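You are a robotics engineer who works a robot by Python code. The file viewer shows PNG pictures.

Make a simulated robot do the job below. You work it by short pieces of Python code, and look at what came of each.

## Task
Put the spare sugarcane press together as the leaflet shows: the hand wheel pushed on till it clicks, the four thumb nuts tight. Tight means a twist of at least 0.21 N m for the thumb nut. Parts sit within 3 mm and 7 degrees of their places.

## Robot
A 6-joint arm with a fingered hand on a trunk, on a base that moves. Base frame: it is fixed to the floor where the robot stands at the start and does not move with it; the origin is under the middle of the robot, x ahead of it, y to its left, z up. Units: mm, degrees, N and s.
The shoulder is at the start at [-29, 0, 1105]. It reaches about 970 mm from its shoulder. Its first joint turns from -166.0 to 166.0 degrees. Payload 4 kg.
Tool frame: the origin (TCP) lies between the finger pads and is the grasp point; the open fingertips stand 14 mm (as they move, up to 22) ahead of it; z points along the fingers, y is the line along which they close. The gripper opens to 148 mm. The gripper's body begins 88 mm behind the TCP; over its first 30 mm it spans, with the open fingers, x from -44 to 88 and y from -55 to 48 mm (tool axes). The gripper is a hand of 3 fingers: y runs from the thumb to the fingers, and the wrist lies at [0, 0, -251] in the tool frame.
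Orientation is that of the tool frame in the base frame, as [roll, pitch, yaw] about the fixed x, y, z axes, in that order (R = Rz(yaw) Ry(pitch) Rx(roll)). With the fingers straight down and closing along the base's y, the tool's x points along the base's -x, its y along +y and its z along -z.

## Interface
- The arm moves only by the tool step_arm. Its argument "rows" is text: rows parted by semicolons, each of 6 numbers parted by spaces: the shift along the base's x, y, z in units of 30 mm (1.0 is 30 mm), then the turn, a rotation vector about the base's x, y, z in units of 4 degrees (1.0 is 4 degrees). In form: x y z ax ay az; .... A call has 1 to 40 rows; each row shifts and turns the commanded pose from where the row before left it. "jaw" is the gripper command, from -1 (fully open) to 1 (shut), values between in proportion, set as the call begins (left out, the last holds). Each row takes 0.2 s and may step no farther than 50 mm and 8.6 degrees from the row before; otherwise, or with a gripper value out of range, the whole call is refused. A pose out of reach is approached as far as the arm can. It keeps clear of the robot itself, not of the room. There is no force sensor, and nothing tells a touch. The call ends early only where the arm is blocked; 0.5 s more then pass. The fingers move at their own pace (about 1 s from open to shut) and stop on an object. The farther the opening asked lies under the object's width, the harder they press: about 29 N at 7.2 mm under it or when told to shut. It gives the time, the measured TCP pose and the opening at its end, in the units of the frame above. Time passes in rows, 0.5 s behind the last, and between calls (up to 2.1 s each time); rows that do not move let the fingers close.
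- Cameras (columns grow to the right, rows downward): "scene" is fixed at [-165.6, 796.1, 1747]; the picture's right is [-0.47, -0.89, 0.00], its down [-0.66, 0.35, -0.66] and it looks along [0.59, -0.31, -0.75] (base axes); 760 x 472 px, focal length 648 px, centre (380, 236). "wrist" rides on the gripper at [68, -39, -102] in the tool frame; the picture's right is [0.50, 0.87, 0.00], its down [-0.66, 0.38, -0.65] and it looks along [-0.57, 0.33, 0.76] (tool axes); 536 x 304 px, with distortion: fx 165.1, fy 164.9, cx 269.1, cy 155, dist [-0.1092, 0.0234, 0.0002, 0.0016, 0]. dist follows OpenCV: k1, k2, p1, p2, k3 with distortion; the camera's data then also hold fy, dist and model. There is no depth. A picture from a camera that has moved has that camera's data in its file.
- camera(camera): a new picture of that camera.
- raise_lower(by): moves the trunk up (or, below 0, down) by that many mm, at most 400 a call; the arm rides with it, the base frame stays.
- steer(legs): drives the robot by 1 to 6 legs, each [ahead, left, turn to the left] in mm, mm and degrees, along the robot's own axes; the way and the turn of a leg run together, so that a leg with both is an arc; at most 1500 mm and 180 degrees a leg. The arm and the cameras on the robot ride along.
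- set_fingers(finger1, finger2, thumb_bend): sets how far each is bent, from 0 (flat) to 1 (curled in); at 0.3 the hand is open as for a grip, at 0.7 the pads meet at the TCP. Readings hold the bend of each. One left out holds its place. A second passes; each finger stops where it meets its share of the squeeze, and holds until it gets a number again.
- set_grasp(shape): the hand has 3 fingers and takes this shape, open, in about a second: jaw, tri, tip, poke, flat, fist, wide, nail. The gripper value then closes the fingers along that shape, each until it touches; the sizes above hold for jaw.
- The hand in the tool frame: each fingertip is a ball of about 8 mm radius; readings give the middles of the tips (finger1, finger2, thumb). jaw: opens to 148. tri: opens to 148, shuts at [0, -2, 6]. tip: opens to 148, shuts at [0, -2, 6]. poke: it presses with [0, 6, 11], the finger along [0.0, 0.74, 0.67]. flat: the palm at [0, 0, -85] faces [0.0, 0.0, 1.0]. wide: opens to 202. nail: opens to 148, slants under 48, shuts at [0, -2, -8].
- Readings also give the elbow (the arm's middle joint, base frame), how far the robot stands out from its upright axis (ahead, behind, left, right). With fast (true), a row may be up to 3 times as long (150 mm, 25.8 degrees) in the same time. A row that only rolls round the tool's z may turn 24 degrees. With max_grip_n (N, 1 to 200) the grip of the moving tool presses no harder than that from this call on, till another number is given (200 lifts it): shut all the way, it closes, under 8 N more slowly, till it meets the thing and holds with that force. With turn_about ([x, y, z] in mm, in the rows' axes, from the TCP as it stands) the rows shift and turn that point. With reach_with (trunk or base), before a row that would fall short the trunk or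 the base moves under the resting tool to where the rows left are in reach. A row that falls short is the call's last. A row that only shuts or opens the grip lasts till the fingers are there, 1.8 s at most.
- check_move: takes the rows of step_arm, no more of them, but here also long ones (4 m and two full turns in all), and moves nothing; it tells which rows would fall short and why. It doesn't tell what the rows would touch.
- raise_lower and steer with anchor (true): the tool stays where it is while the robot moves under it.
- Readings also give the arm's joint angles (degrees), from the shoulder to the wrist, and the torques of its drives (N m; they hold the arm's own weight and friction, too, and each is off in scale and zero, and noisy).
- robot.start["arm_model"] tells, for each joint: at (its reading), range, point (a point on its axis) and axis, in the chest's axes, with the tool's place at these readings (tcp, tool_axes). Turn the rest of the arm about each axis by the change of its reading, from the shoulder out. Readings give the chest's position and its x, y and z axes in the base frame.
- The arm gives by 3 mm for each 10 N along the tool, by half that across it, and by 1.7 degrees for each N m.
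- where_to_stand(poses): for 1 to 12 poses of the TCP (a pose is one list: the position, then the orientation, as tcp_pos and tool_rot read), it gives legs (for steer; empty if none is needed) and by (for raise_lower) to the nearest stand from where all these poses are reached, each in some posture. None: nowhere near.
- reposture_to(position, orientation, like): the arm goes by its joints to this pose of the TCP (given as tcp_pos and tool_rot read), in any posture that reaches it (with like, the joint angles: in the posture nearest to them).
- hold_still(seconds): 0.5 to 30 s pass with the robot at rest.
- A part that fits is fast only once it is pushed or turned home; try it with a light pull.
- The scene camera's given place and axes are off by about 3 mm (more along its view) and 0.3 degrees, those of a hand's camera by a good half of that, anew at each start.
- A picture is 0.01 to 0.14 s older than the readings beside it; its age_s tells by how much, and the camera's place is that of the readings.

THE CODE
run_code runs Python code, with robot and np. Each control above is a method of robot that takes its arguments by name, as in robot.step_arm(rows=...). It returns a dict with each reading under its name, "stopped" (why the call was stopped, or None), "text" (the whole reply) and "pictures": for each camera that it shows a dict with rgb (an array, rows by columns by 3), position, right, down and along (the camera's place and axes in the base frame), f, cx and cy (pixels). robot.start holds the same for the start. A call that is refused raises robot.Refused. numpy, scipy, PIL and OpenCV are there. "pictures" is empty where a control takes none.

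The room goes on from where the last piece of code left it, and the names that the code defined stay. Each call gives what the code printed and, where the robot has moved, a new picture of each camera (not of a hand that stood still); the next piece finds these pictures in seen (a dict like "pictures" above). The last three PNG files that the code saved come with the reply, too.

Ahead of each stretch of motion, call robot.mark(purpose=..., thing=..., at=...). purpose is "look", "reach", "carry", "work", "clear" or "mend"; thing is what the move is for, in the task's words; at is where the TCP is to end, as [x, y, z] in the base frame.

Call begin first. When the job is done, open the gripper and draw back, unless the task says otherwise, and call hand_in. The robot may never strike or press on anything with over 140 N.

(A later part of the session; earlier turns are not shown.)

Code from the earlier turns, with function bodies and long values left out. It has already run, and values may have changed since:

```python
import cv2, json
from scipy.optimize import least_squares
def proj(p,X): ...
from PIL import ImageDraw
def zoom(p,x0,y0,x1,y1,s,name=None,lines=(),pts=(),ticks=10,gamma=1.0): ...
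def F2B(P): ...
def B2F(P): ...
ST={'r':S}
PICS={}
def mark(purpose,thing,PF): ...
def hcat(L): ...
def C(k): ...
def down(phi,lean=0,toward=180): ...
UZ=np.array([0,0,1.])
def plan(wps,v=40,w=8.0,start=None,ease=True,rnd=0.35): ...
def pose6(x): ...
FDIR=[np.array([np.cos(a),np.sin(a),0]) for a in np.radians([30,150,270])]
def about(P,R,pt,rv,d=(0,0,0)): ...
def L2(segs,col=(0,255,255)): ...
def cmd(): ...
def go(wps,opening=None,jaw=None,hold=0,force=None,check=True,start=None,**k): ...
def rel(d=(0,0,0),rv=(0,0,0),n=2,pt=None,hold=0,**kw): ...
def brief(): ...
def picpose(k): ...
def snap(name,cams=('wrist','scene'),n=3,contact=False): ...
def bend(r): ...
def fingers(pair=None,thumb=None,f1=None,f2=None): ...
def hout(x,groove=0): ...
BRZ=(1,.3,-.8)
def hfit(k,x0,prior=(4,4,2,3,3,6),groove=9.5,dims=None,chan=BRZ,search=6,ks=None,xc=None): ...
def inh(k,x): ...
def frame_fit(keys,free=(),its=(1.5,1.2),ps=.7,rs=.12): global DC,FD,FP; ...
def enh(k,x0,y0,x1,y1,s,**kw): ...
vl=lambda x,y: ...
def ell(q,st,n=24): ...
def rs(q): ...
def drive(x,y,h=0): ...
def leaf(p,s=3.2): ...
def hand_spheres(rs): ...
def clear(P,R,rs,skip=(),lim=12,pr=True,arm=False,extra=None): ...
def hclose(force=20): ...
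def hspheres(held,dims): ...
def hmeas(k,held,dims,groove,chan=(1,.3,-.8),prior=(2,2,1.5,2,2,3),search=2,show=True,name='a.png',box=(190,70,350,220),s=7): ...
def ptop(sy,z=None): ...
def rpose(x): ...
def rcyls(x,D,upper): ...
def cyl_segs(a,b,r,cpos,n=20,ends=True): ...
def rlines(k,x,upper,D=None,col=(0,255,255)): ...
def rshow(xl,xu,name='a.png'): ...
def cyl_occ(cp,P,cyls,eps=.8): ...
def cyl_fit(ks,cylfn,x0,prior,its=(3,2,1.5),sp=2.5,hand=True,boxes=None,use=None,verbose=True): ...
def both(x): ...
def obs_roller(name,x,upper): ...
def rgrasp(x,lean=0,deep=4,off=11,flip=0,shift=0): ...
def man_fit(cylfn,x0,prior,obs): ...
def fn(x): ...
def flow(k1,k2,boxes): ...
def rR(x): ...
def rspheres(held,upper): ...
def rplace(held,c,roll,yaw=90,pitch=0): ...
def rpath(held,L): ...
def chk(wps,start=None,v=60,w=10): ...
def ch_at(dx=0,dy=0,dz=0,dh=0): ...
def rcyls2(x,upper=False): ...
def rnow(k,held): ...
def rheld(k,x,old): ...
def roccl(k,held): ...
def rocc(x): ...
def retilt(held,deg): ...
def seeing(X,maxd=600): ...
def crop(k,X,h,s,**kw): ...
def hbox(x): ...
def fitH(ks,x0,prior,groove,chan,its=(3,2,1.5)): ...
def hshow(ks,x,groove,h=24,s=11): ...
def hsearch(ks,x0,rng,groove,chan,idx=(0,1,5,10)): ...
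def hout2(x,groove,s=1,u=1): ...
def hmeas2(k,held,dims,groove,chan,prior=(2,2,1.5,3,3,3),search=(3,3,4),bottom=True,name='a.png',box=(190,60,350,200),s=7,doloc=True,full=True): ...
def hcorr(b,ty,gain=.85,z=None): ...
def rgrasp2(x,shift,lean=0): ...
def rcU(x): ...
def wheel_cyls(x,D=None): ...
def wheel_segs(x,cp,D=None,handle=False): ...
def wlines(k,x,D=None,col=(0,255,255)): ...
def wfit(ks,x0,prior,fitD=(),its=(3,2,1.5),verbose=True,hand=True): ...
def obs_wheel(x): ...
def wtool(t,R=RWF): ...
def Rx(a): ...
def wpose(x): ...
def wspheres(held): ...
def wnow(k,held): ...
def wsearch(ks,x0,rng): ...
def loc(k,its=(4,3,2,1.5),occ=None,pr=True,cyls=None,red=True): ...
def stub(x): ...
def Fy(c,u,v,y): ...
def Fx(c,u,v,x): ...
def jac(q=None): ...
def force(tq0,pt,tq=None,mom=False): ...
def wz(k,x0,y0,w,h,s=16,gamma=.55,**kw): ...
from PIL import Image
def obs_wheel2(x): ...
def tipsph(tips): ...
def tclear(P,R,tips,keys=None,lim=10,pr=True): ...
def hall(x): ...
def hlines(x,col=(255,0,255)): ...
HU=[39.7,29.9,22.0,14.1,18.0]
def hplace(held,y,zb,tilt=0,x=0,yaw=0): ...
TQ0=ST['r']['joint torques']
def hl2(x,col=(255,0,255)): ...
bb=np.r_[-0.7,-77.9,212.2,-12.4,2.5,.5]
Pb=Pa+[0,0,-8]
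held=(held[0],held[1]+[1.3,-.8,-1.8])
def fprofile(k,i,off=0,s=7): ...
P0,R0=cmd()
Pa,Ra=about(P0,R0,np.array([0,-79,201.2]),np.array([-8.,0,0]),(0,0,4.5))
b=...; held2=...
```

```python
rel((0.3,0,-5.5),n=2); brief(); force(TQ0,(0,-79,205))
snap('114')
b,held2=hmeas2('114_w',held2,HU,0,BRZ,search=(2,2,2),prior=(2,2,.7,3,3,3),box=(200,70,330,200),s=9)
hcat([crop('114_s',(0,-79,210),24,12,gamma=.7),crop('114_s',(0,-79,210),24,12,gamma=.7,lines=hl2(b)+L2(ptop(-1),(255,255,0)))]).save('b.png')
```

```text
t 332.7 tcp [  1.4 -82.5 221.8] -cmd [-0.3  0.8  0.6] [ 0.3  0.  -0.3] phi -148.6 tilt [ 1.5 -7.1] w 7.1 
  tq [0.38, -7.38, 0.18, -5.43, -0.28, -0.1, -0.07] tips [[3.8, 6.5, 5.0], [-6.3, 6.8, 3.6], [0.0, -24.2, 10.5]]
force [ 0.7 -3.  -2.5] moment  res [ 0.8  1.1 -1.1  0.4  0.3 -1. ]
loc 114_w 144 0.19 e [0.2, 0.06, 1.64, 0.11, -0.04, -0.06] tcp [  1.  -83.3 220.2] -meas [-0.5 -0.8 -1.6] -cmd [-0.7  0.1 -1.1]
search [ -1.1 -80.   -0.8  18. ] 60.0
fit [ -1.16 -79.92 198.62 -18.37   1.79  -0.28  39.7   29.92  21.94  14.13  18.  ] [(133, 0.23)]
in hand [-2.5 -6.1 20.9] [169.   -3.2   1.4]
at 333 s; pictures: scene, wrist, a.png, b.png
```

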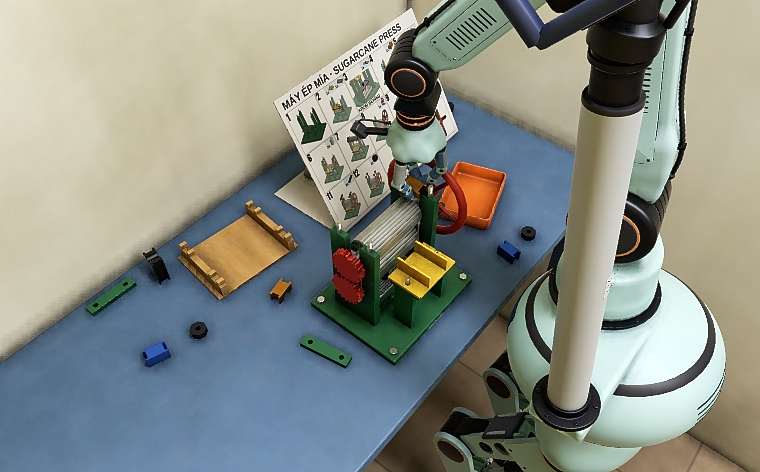

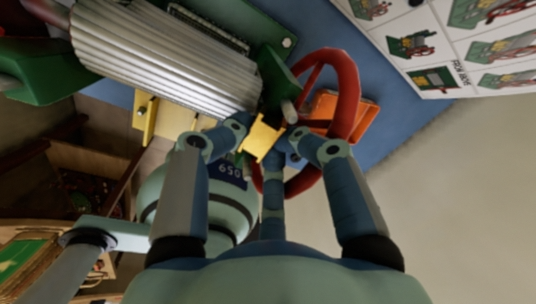

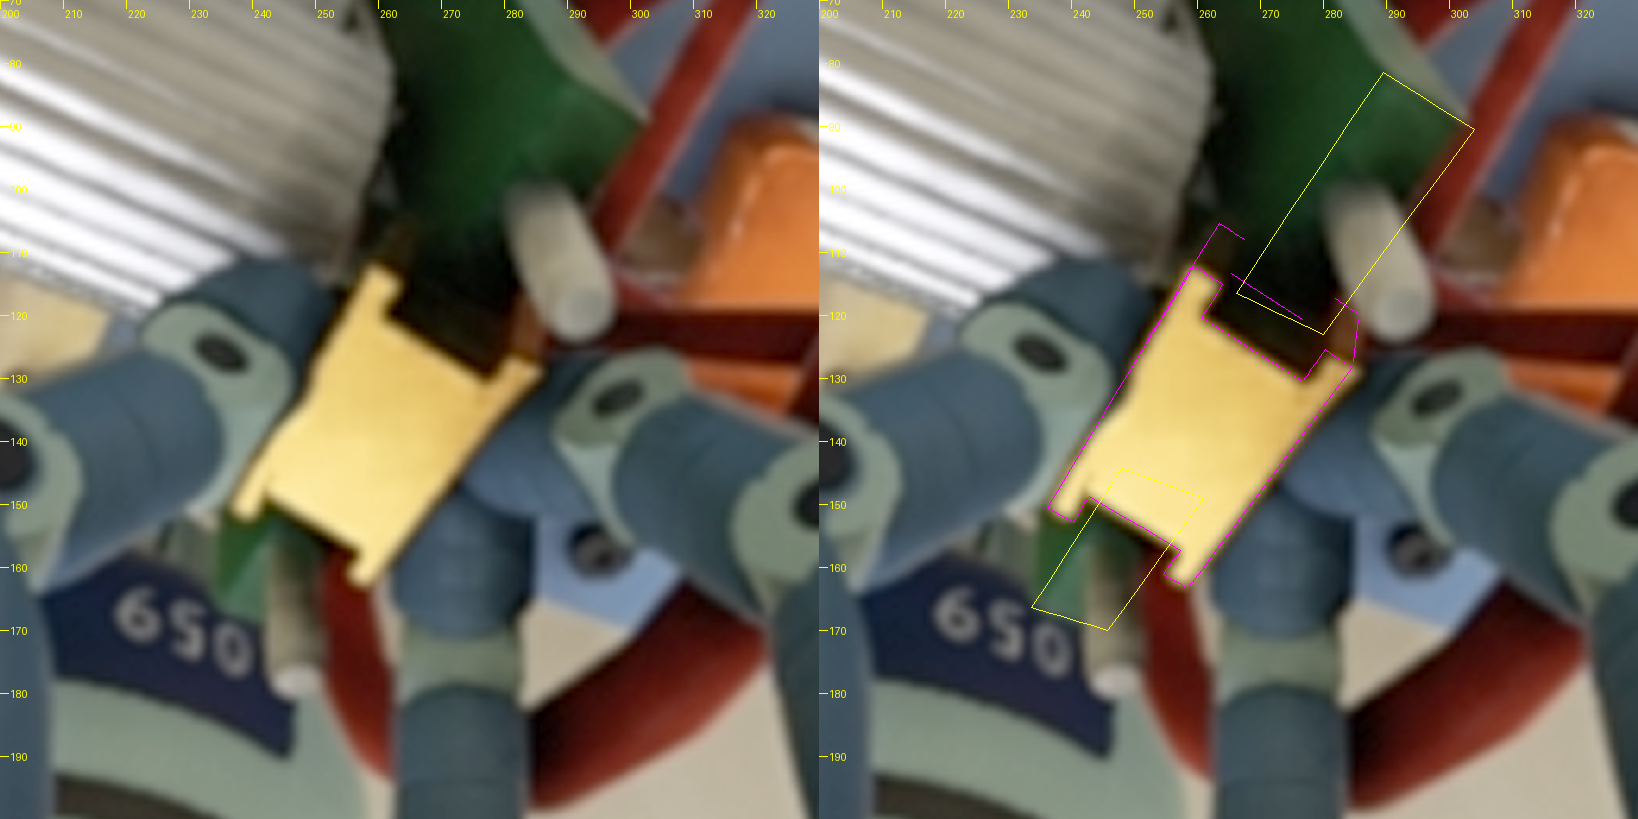

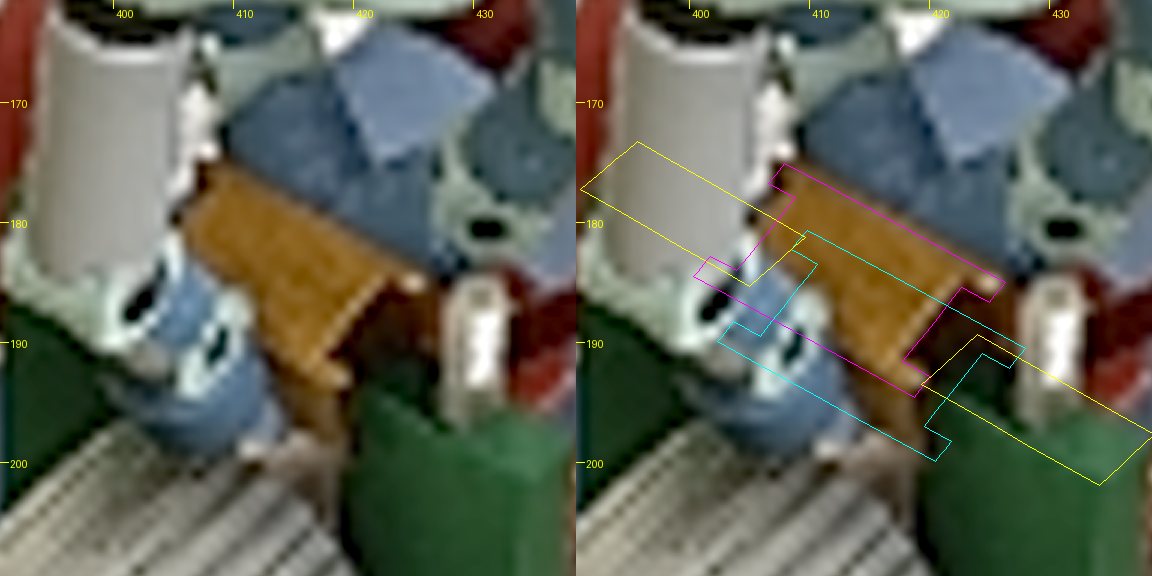

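```python
mark('clear','upper bronze bearing',cmd()[0])
fingers(thumb=35); brief()
snap('115'); loc('115_w')
bs=np.r_[0,-79.2,162,0,0,0,HU]
hcat([zoom(C('115_w'),200,70,330,200,6,gamma=.6),zoom(C('115_w'),200,70,330,200,6,gamma=.6,lines=hlines(bs))]).save('a.png')
hcat([crop('115_s',(0,-79,200),24,12,gamma=.7),crop('115_s',(0,-79,200),24,12,gamma=.7,lines=hl2(bs))]).save('b.png')
```

```text
t 333.7 tcp [  1.5 -82.8 221.6] -cmd [-0.2  0.6  0.4] [-0.1 -0.1 -0.2] phi -148.5 tilt [ 1.6 -7.5] w 37.6 
  tq [-0.27, -7.63, 0.2, -3.94, -0.16, 0.34, -0.13] tips [[6.8, 8.4, 5.9], [-7.0, 6.9, 3.9], [-0.3, -43.8, 8.5]]
loc 115_w 163 0.19 e [-0.54, 0.14, 1.02, 0.01, 0.02, 0.0] tcp [  1.1 -83.7 219.5] -meas [-0.5 -0.9 -2.1] -cmd [-0.6 -0.4 -1.7]
at 334 s; pictures: scene, wrist, a.png, b.png
```

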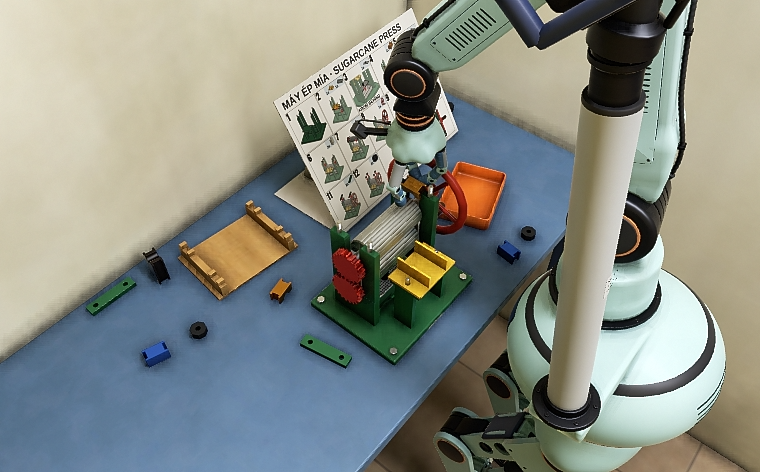

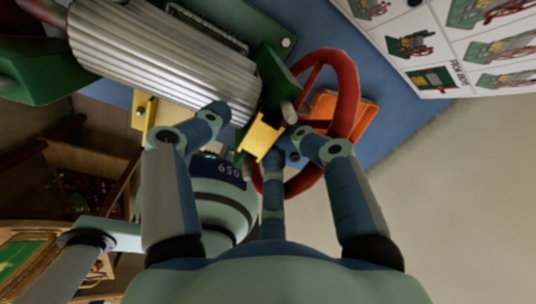

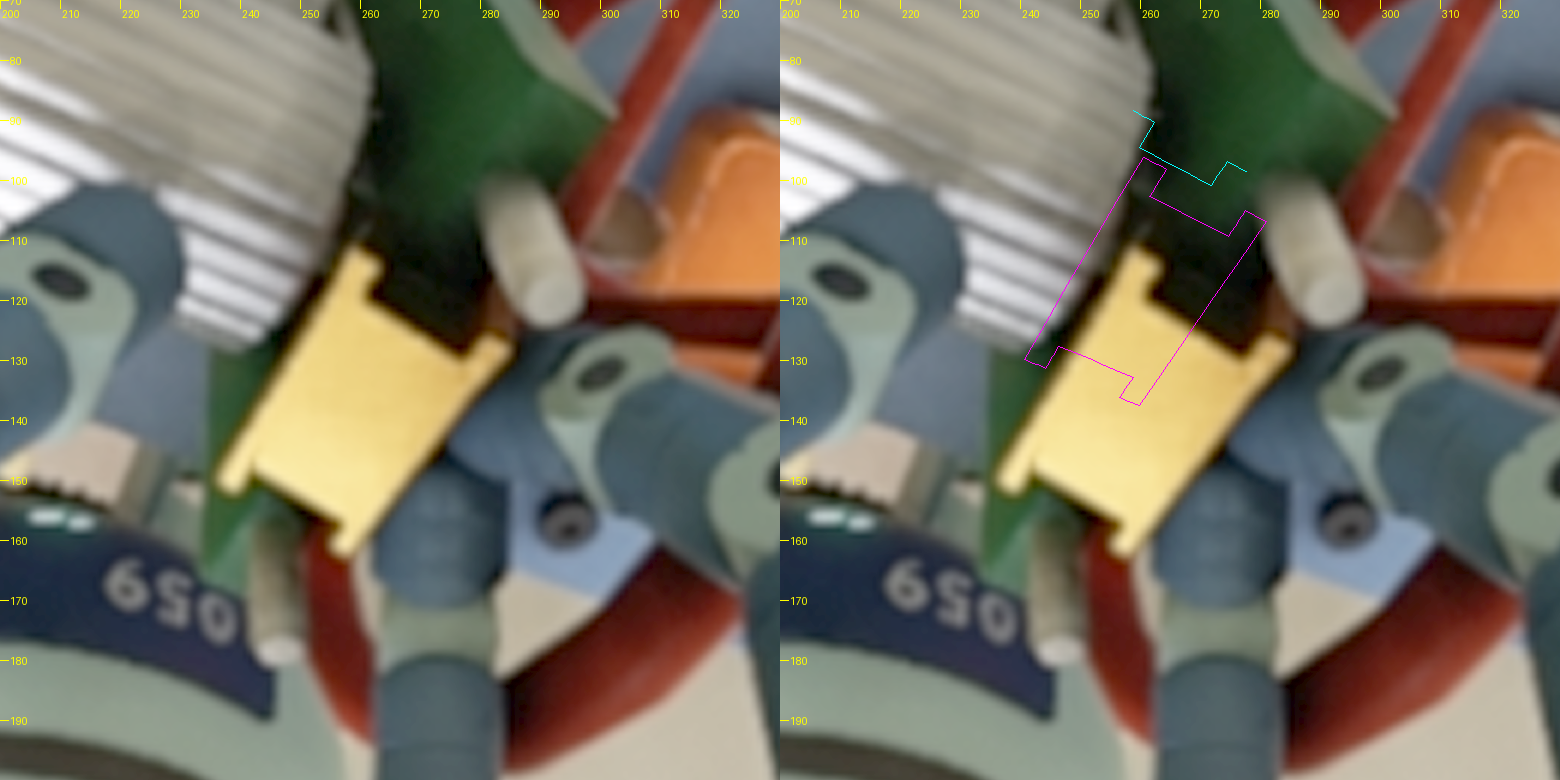

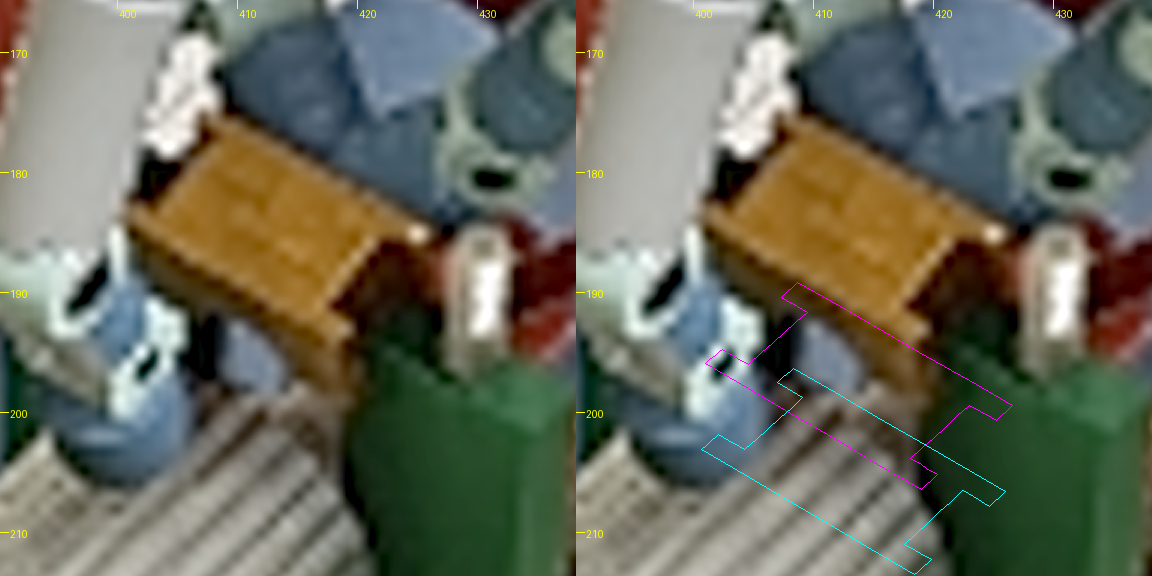

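```python
mark('clear','upper bronze bearing',cmd()[0]+[0,0,18])
rel((0,0,18),n=3); brief()
snap('116'); loc('116_w')
hcat([zoom(C('116_w'),200,60,330,190,6,gamma=.6),zoom(C('116_w'),200,60,330,190,6,gamma=.6,lines=hlines(bs))]).save('a.png')
hcat([crop('116_s',(0,-79,200),24,12,gamma=.7),crop('116_s',(0,-79,200),24,12,gamma=.7,lines=hl2(bs))]).save('b.png')
```

```text
t 334.7 tcp [  1.9 -83.  238.8] -cmd [ 0.2  0.3 -0.4] [ 0.   0.  -0.1] phi -148.4 tilt [ 1.5 -7.4] w 31.6 
  tq [-0.77, -7.37, 0.32, -6.03, 0.02, 0.1, 0.02] tips [[5.9, 7.4, 5.8], [-7.7, 7.9, 5.2], [-0.5, -38.5, 6.9]]
loc 116_w 158 0.19 e [0.13, 0.21, 1.74, 0.19, -0.03, 0.01] tcp [  2.  -83.  237.6] -meas [ 0.1  0.1 -1.2] -cmd [ 0.3  0.4 -1.6]
at 335 s; pictures: scene, wrist, a.png, b.png
```

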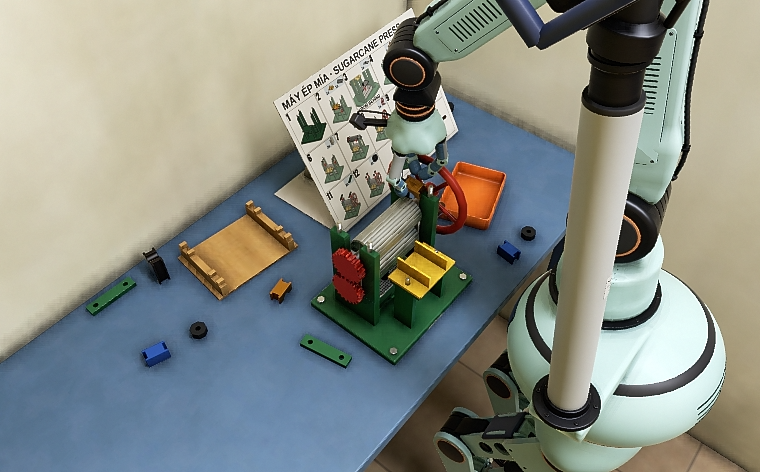

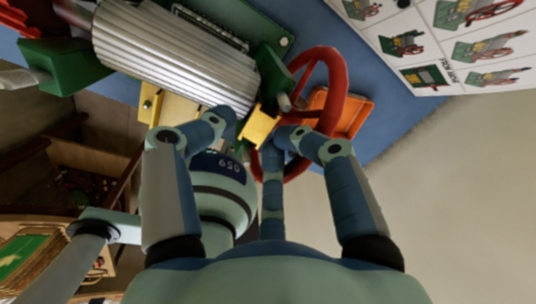

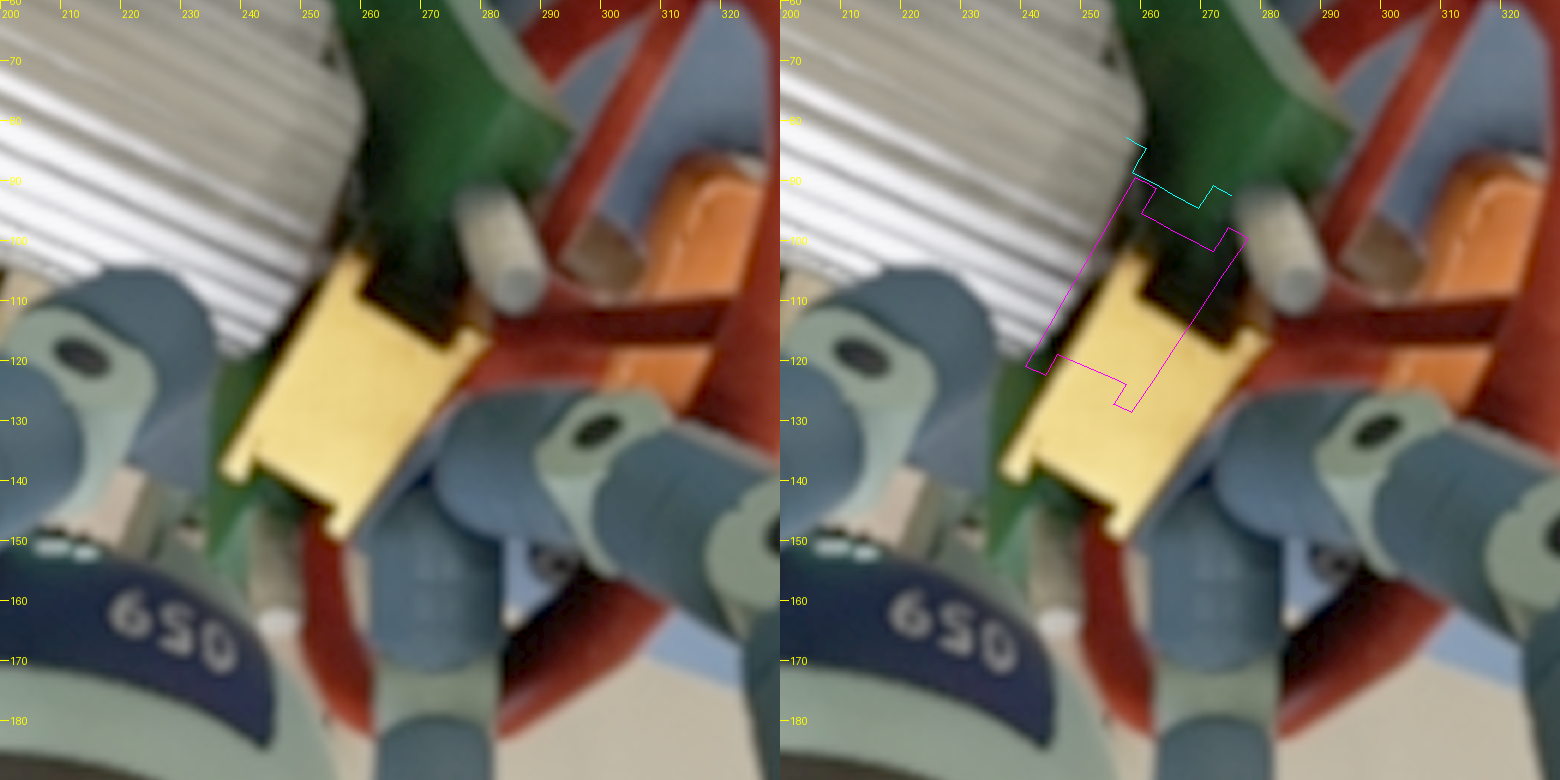

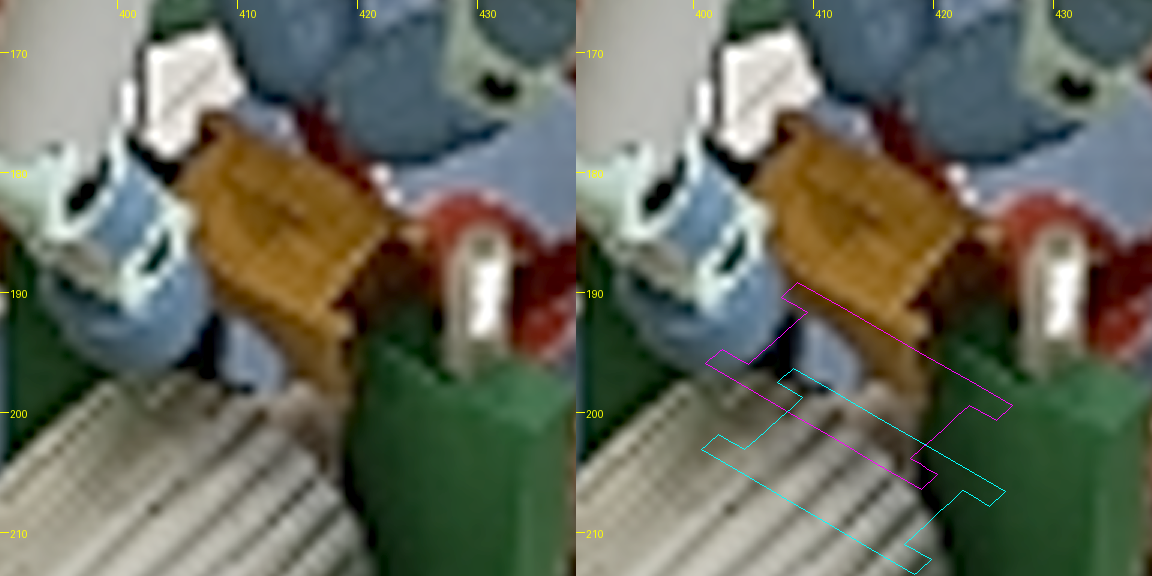

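```python
P0,R0=cmd()
mark('work','upper bronze bearing',P0+[-1,5.5,-8])
go([(P0+[-1,9,0],R0,6),(P0+[-1,8.5,-3.5],R0,3),(P0+[-1,5.5,-8],R0,3)],rnd=.1); brief(); force(TQ0,(0,-84,220))
snap('117'); loc('117_w')
hcat([zoom(C('117_w'),200,60,330,190,6,gamma=.6),zoom(C('117_w'),200,60,330,190,6,gamma=.6,lines=hlines(bs))]).save('a.png')
hcat([crop('117_s',(0,-79,200),24,12,gamma=.7),crop('117_s',(0,-79,200),24,12,gamma=.7,lines=hl2(bs))]).save('b.png')
```

```text
t 336.2 tcp [ -1.1 -76.4 230.6] -cmd [-1.8  1.4 -0.6] [ 0.   0.  -0.1] phi -148.4 tilt [ 1.5 -7.4] w 29.4 
  tq [-0.63, -8.1, 0.19, -5.35, -0.04, -0.02, 0.07] tips [[5.9, 7.4, 5.8], [-7.7, 7.9, 5.2], [-0.3, -36.1, 5.5]]
force [ 1.8 -4.6 -4.2] moment  res [-0.2  0.5 -0.4 -0.1  0.   3. ]
loc 117_w 143 0.22 e [-0.09, 0.38, 0.9, 0.17, 0.04, 0.08] tcp [ -0.2 -77.1 231.1] -meas [ 0.9 -0.7  0.5] -cmd [-0.9  0.7 -0.2]
at 336 s; pictures: scene, wrist, a.png, b.png
```

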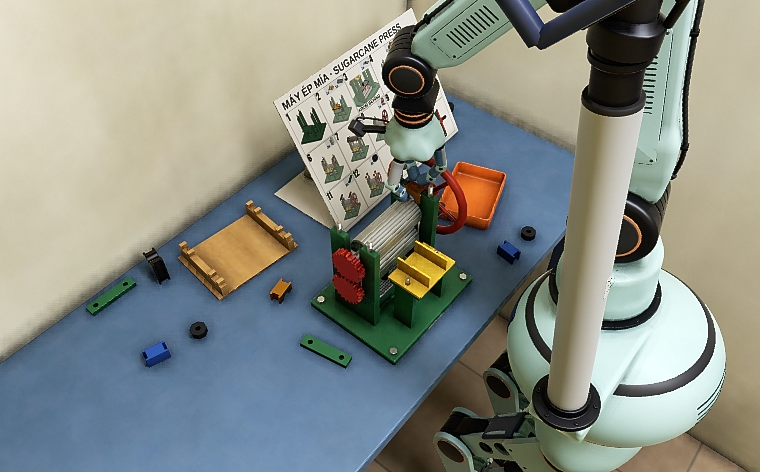

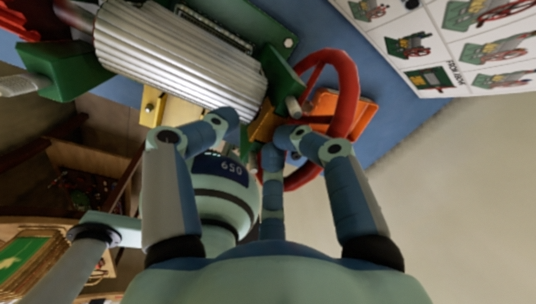

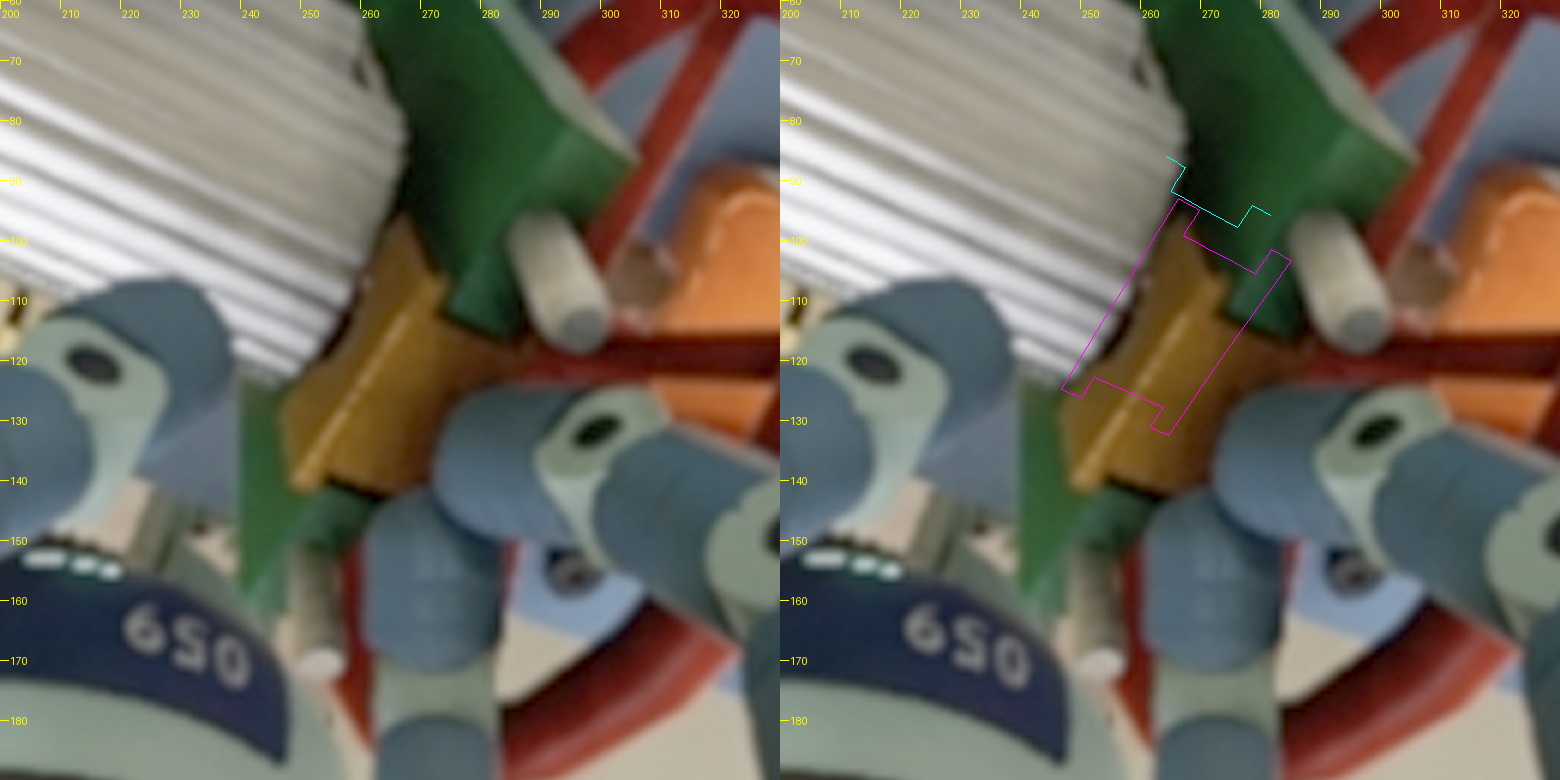

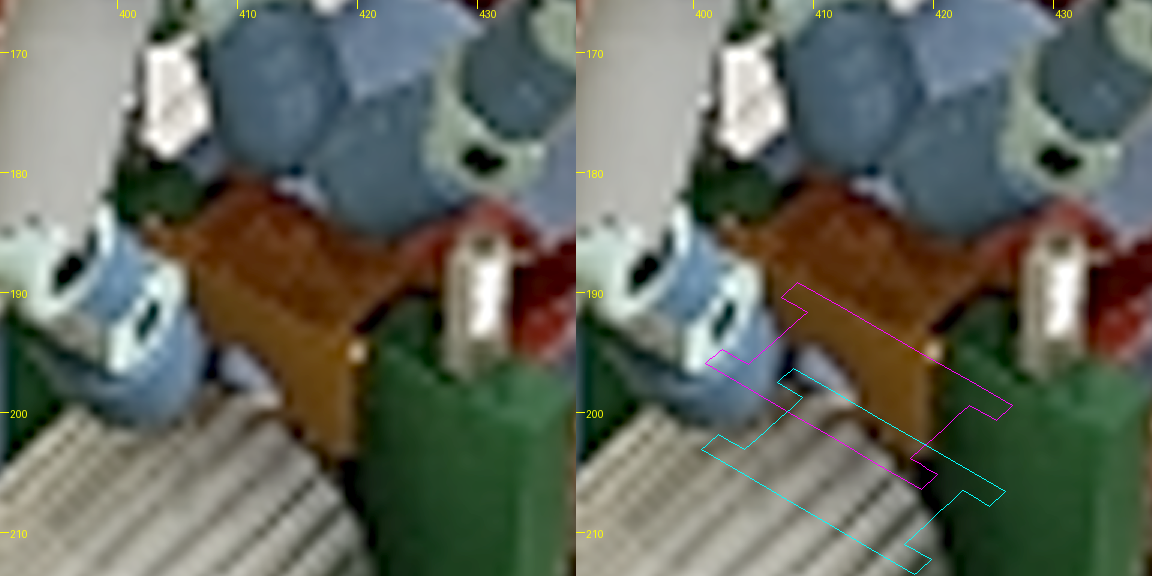

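```python
def hpts(x,dims):
    R,t=pose6(x); Lf,Lb,W,Wn,H=dims; a,w=Lf/2,W/2
    return np.array([[a,w,H],[-a,w,H],[a,w,0],[-a,w,0],[a,-w,H],[-a,-w,H]])@R.T+t
def multifit(fn,x0,prior,obs):
    def f(x):
        X=F2B(fn(x)); return np.r_[np.concatenate([(proj(C(k),X[i:i+1])[0]-uv)/.5 for k,i,uv in obs]),(x-x0)/prior]
    r=least_squares(f,x0); print('fit',r.x,(r.fun[:2*len(obs)]*.5).round(1)); return r.x
x=multifit(lambda x:hpts(x,HU),np.r_[0,-78,188,10,0,0],[3,5,10,20,5,5],[('117_w',0,(273,106)),('117_w',1,(248.5,141)),('117_w',2,(266.5,95.5)),('117_w',3,(246.3,128)),('117_s',1,(419.8,195.5)),('117_s',0,(401.8,185.5)),('117_s',3,(419,204))])
x=np.r_[x,HU]
hcat([zoom(C('117_w'),230,80,310,160,9,gamma=.5),zoom(C('117_w'),230,80,310,160,9,gamma=.5,lines=hl2(x)+L2(ptop(-1),(255,255,0)))]).save('a.png')
hcat([crop('117_s',(0,-79,200),24,12,gamma=.6),crop('117_s',(0,-79,200),24,12,gamma=.6,lines=hl2(x))]).save('b.png')
```

```text
fit [ -0.2 -77.9 185.6   9.1   1.1  -1.4] [-0.6 -0.   0.6 -0.9  0.2  0.3 -0.5  0.5  0.3  0.   0.3 -0.5 -0.4 -0.2]
at 336 s; pictures: a.png, b.png
```

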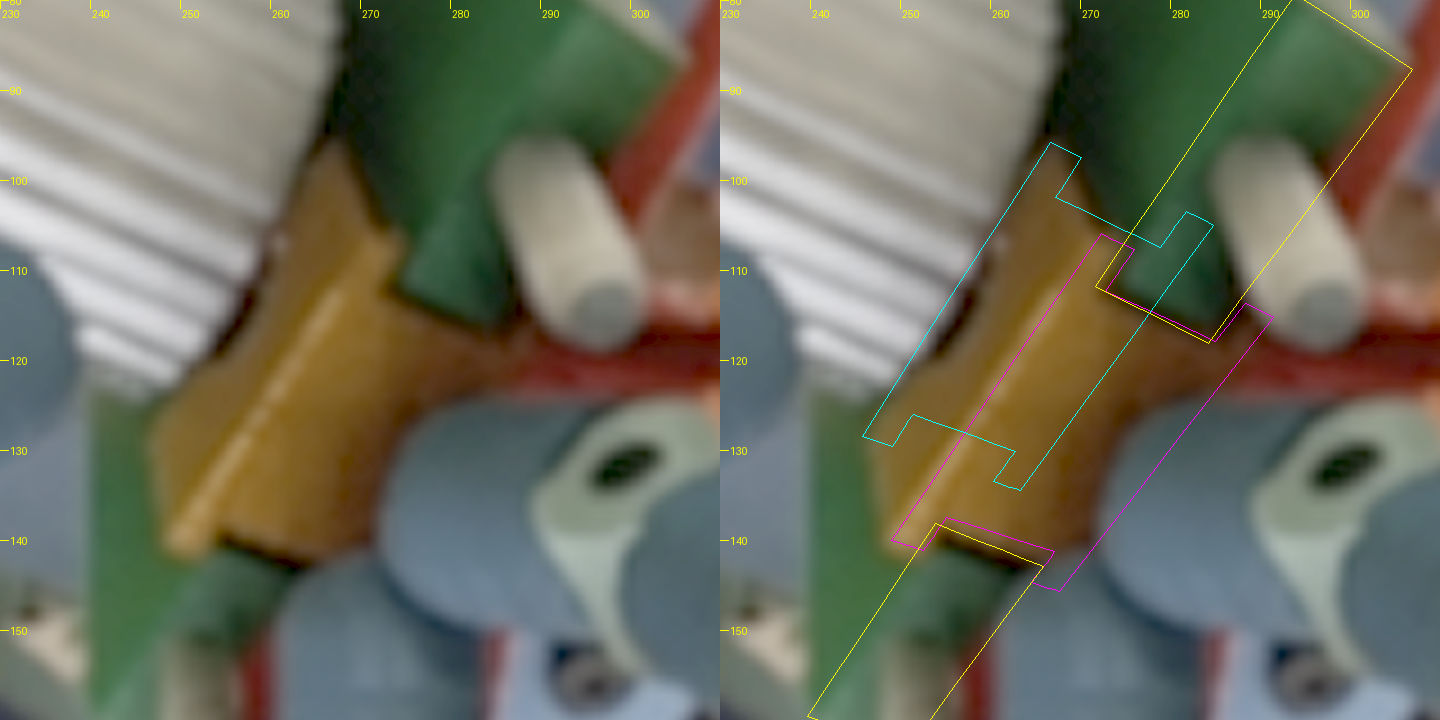

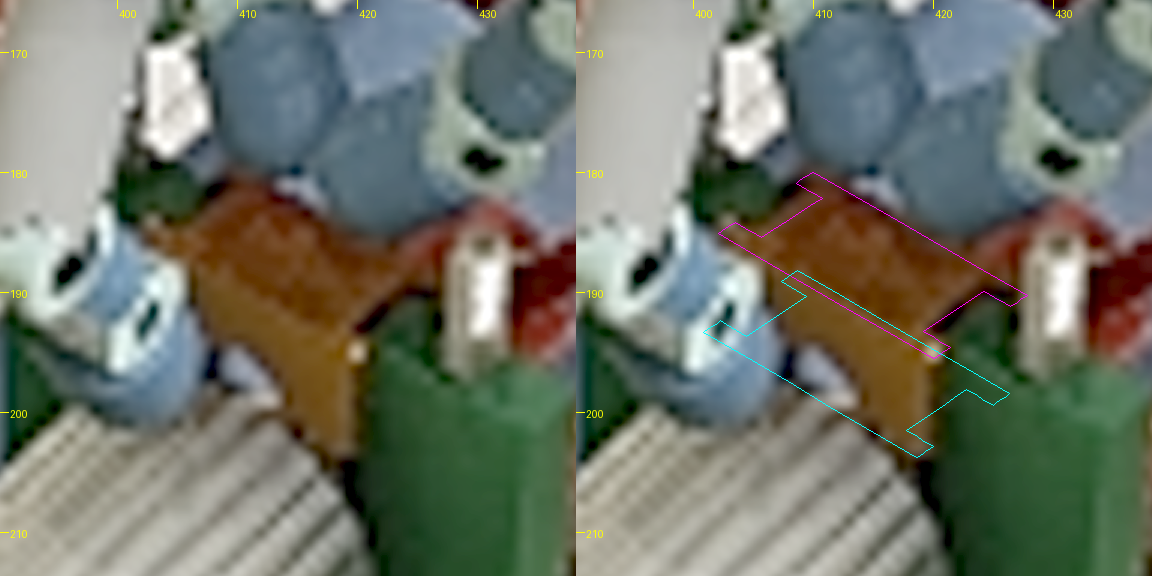

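```python
P0,R0=cmd(); R1=down(-150)
P1=np.array([0,-130.5,248.])
wps=[(P0+[0,0,22],R0,20),(np.array([0,-84,276.]),R1,25),(np.array([0,-130.5,276.]),R1,25),(P1,R1,15),(P1+[0,6.5,0],R1,4)]
P,R=plan(wps,start=cmd(),w=4,rnd=.2); tclear(P[:-3],R[:-3],ST['r']['fingertips'])
mark('mend','hand wheel',wps[-1][0])
go(wps,w=4,rnd=.2); brief()
snap('118'); loc('118_w')
BW=[(330,248,358,270),(448,200,468,238),(384,165,398,195)]
flow('117_s','118_s',BW)
hcat([zoom(C('118_w'),190,40,350,200,5,gamma=.6),crop('118_s',(0,-95,215),40,10,gamma=.7,lines=hl2(bs))]).save('a.png')
```

```text
[('whrim', 5.3, 'f1d', 8), ('studRB', 9.9, 'f1d', 1)]
t 338.6 tcp [   0.3 -124.3  248. ] -cmd [ 0.3 -0.3  0. ] [-0.  -0.2 -0.2] phi -150.2 tilt [ 0.2 -0. ] w 29.4 
  tq [-0.8, -7.96, 0.11, -5.69, 0.14, 0.01, 0.05] tips [[5.9, 7.4, 5.8], [-7.7, 7.9, 5.2], [-0.3, -36.1, 5.5]]
loc 118_w 159 0.43 e [-0.79, -0.32, 1.65, 0.12, 0.02, -0.04] tcp [   0.1 -124.5  246.2] -meas [-0.2 -0.1 -1.8] -cmd [ 0.1 -0.5 -1.8]
[(0.0, 0.01, 0.974), (-0.01, 0.01, 0.988), (0.6, 0.02, 0.524)]
at 339 s; pictures: scene, wrist, a.png
```

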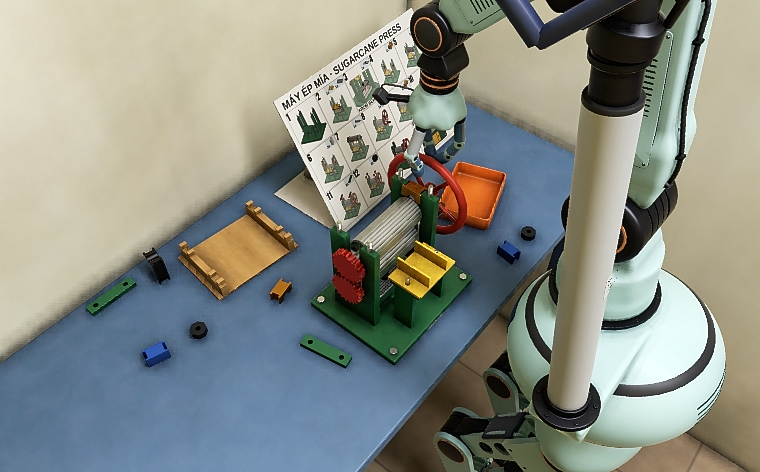

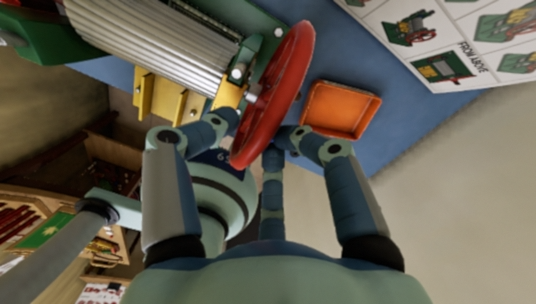

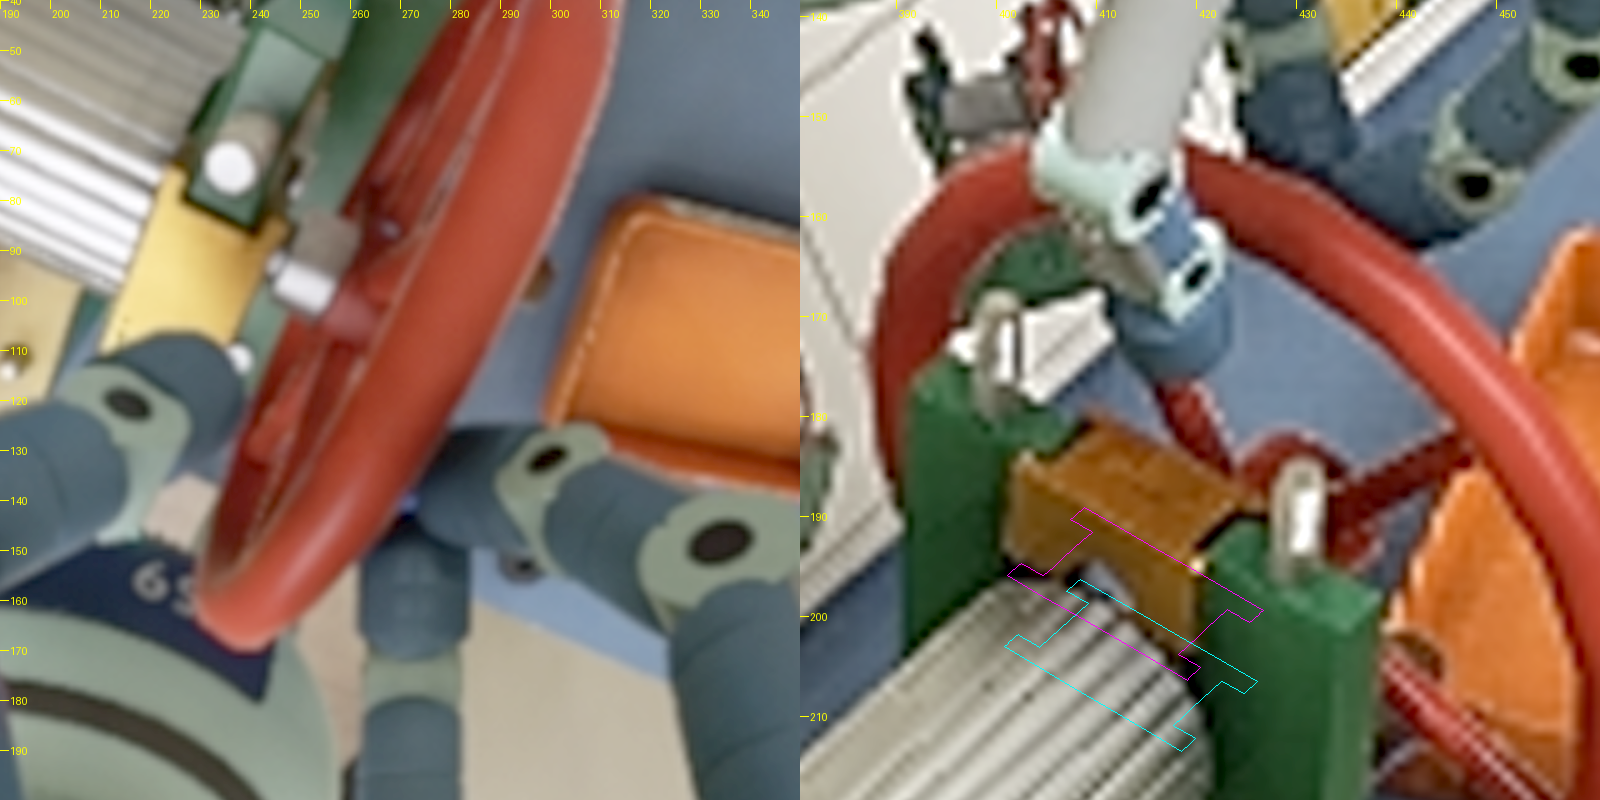

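```python
TQ0=ST['r']['joint torques']
mark('mend','hand wheel',cmd()[0]+[0,4,0])
rel((0,4,0),n=2); brief(); force(TQ0,(0,-124,241))
snap('119'); loc('119_w')
flow('118_s','119_s',BW)
print((proj(C('119_s'),F2B(np.array([[0,101,170],[-70,-115,140.]])))-proj(C('119_s'),F2B(np.array([[0,100,170],[-70,-116,140.]])))).round(2).tolist())
hcat([zoom(C('119_w'),190,40,350,200,5,gamma=.6),crop('119_s',(0,-95,215),40,10,gamma=.7,lines=hl2(bs))]).save('a.png')
```

```text
t 339.3 tcp [  -1.2 -120.9  247.9] -cmd [-1.2 -0.9 -0.1] [-0.  -0.2 -0.2] phi -150.2 tilt [ 0.2 -0. ] w 30.4 
  tq [-1.5, -7.46, 0.19, -5.91, 0.59, 0.07, 0.02] tips [[6.0, 8.2, 6.5], [-8.0, 8.6, 5.3], [-0.3, -36.1, 5.5]]
force [ 0.1 -2.5  0. ] moment  res [ 0.3  1.  -0.8  0.1  0.3 -0.9]
loc 119_w 163 0.32 e [-0.66, -0.08, 1.67, 0.08, 0.04, 0.02] tcp [  -0.4 -121.3  246.4] -meas [ 0.8 -0.4 -1.5] -cmd [-0.4 -1.3 -1.6]
[(0.05, 0.15, 0.946), (-0.01, 0.03, 0.988), (0.01, 0.0, 0.999)]
[[-0.41, 0.37], [-0.32, 0.32]]
at 339 s; pictures: scene, wrist, a.png
```

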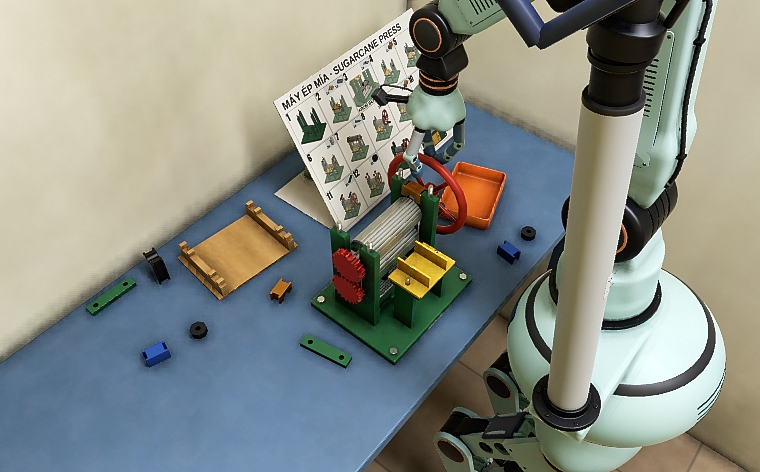

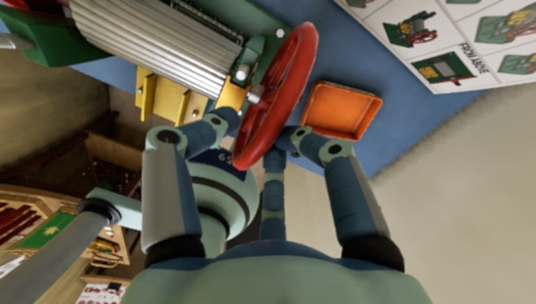

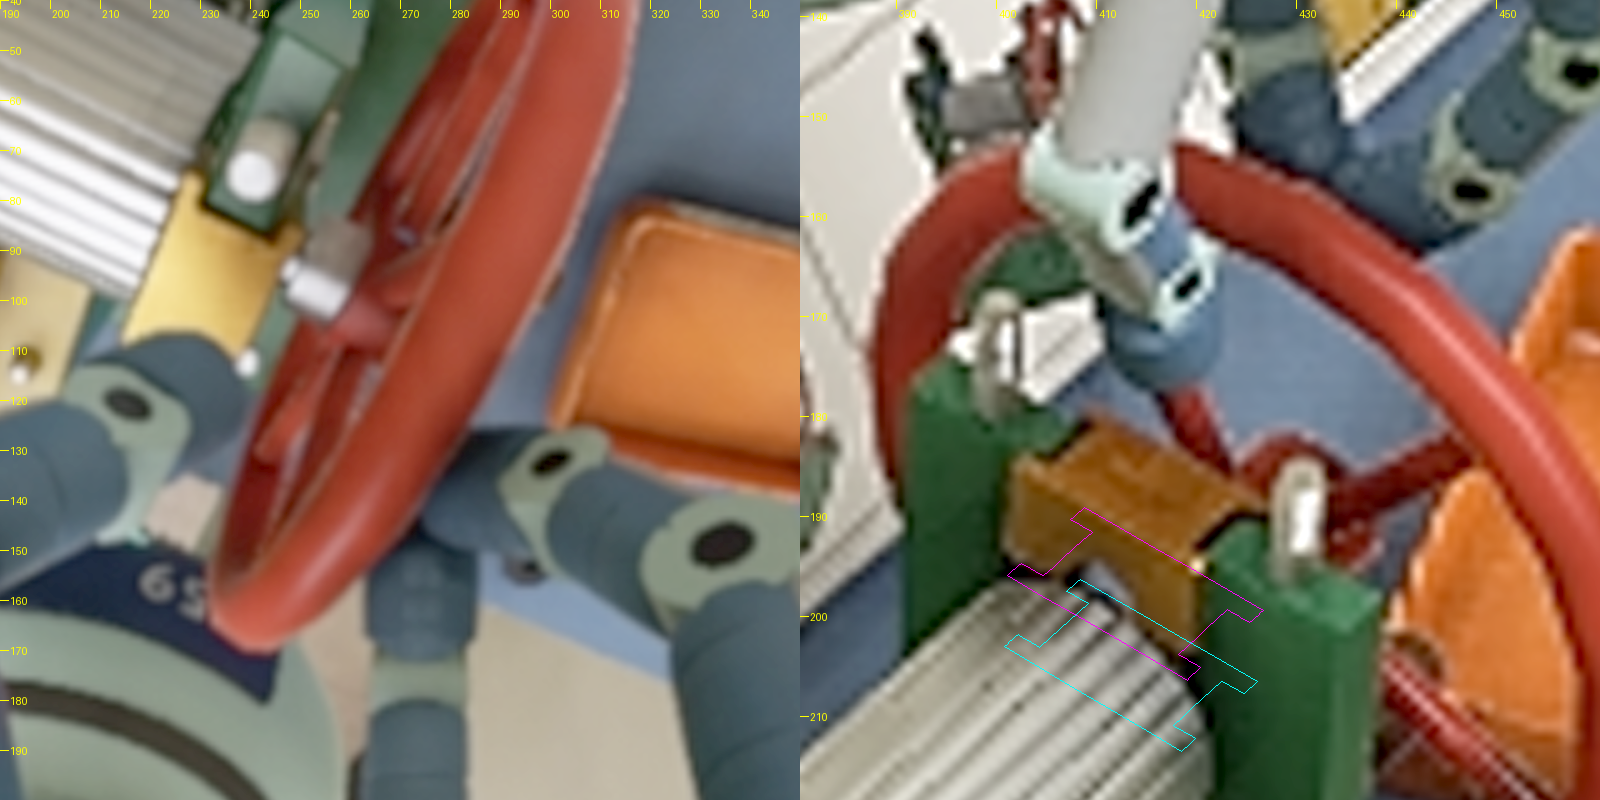

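```python
mark('mend','hand wheel',cmd()[0]+[0,3,0])
rel((0,3,0),n=2); brief(); force(TQ0,(0,-124,241))
snap('120'); loc('120_w')
flow('118_s','120_s',BW)
hcat([zoom(C('120_w'),190,40,350,200,5,gamma=.6),crop('120_s',(0,-95,215),40,10,gamma=.7,lines=hl2(bs))]).save('a.png')
```

```text
t 340.0 tcp [  -0.3 -120.1  247.4] -cmd [-0.3 -3.1 -0.6] [-0.  -0.2 -0.2] phi -150.2 tilt [ 0.2 -0. ] w 31.6 
  tq [-1.95, -7.37, 0.21, -5.43, 0.9, 0.12, 0.05] tips [[5.1, 9.8, 6.1], [-8.4, 9.7, 6.2], [-0.3, -36.1, 5.5]]
force [ 0.3 -4.1  0.9] moment  res [ 0.5  0.5 -0.4  0.2  0.2 -0.1]
loc 120_w 153 0.33 e [-0.88, 0.41, 0.49, 0.08, 0.09, -0.02] tcp [  -0.1 -119.4  247.4] -meas [ 0.2  0.7 -0. ] -cmd [-0.1 -2.4 -0.6]
[(0.06, 0.19, 0.923), (-0.11, 0.08, 0.981), (-0.08, 0.03, 0.997)]
at 340 s; pictures: scene, wrist, a.png
```

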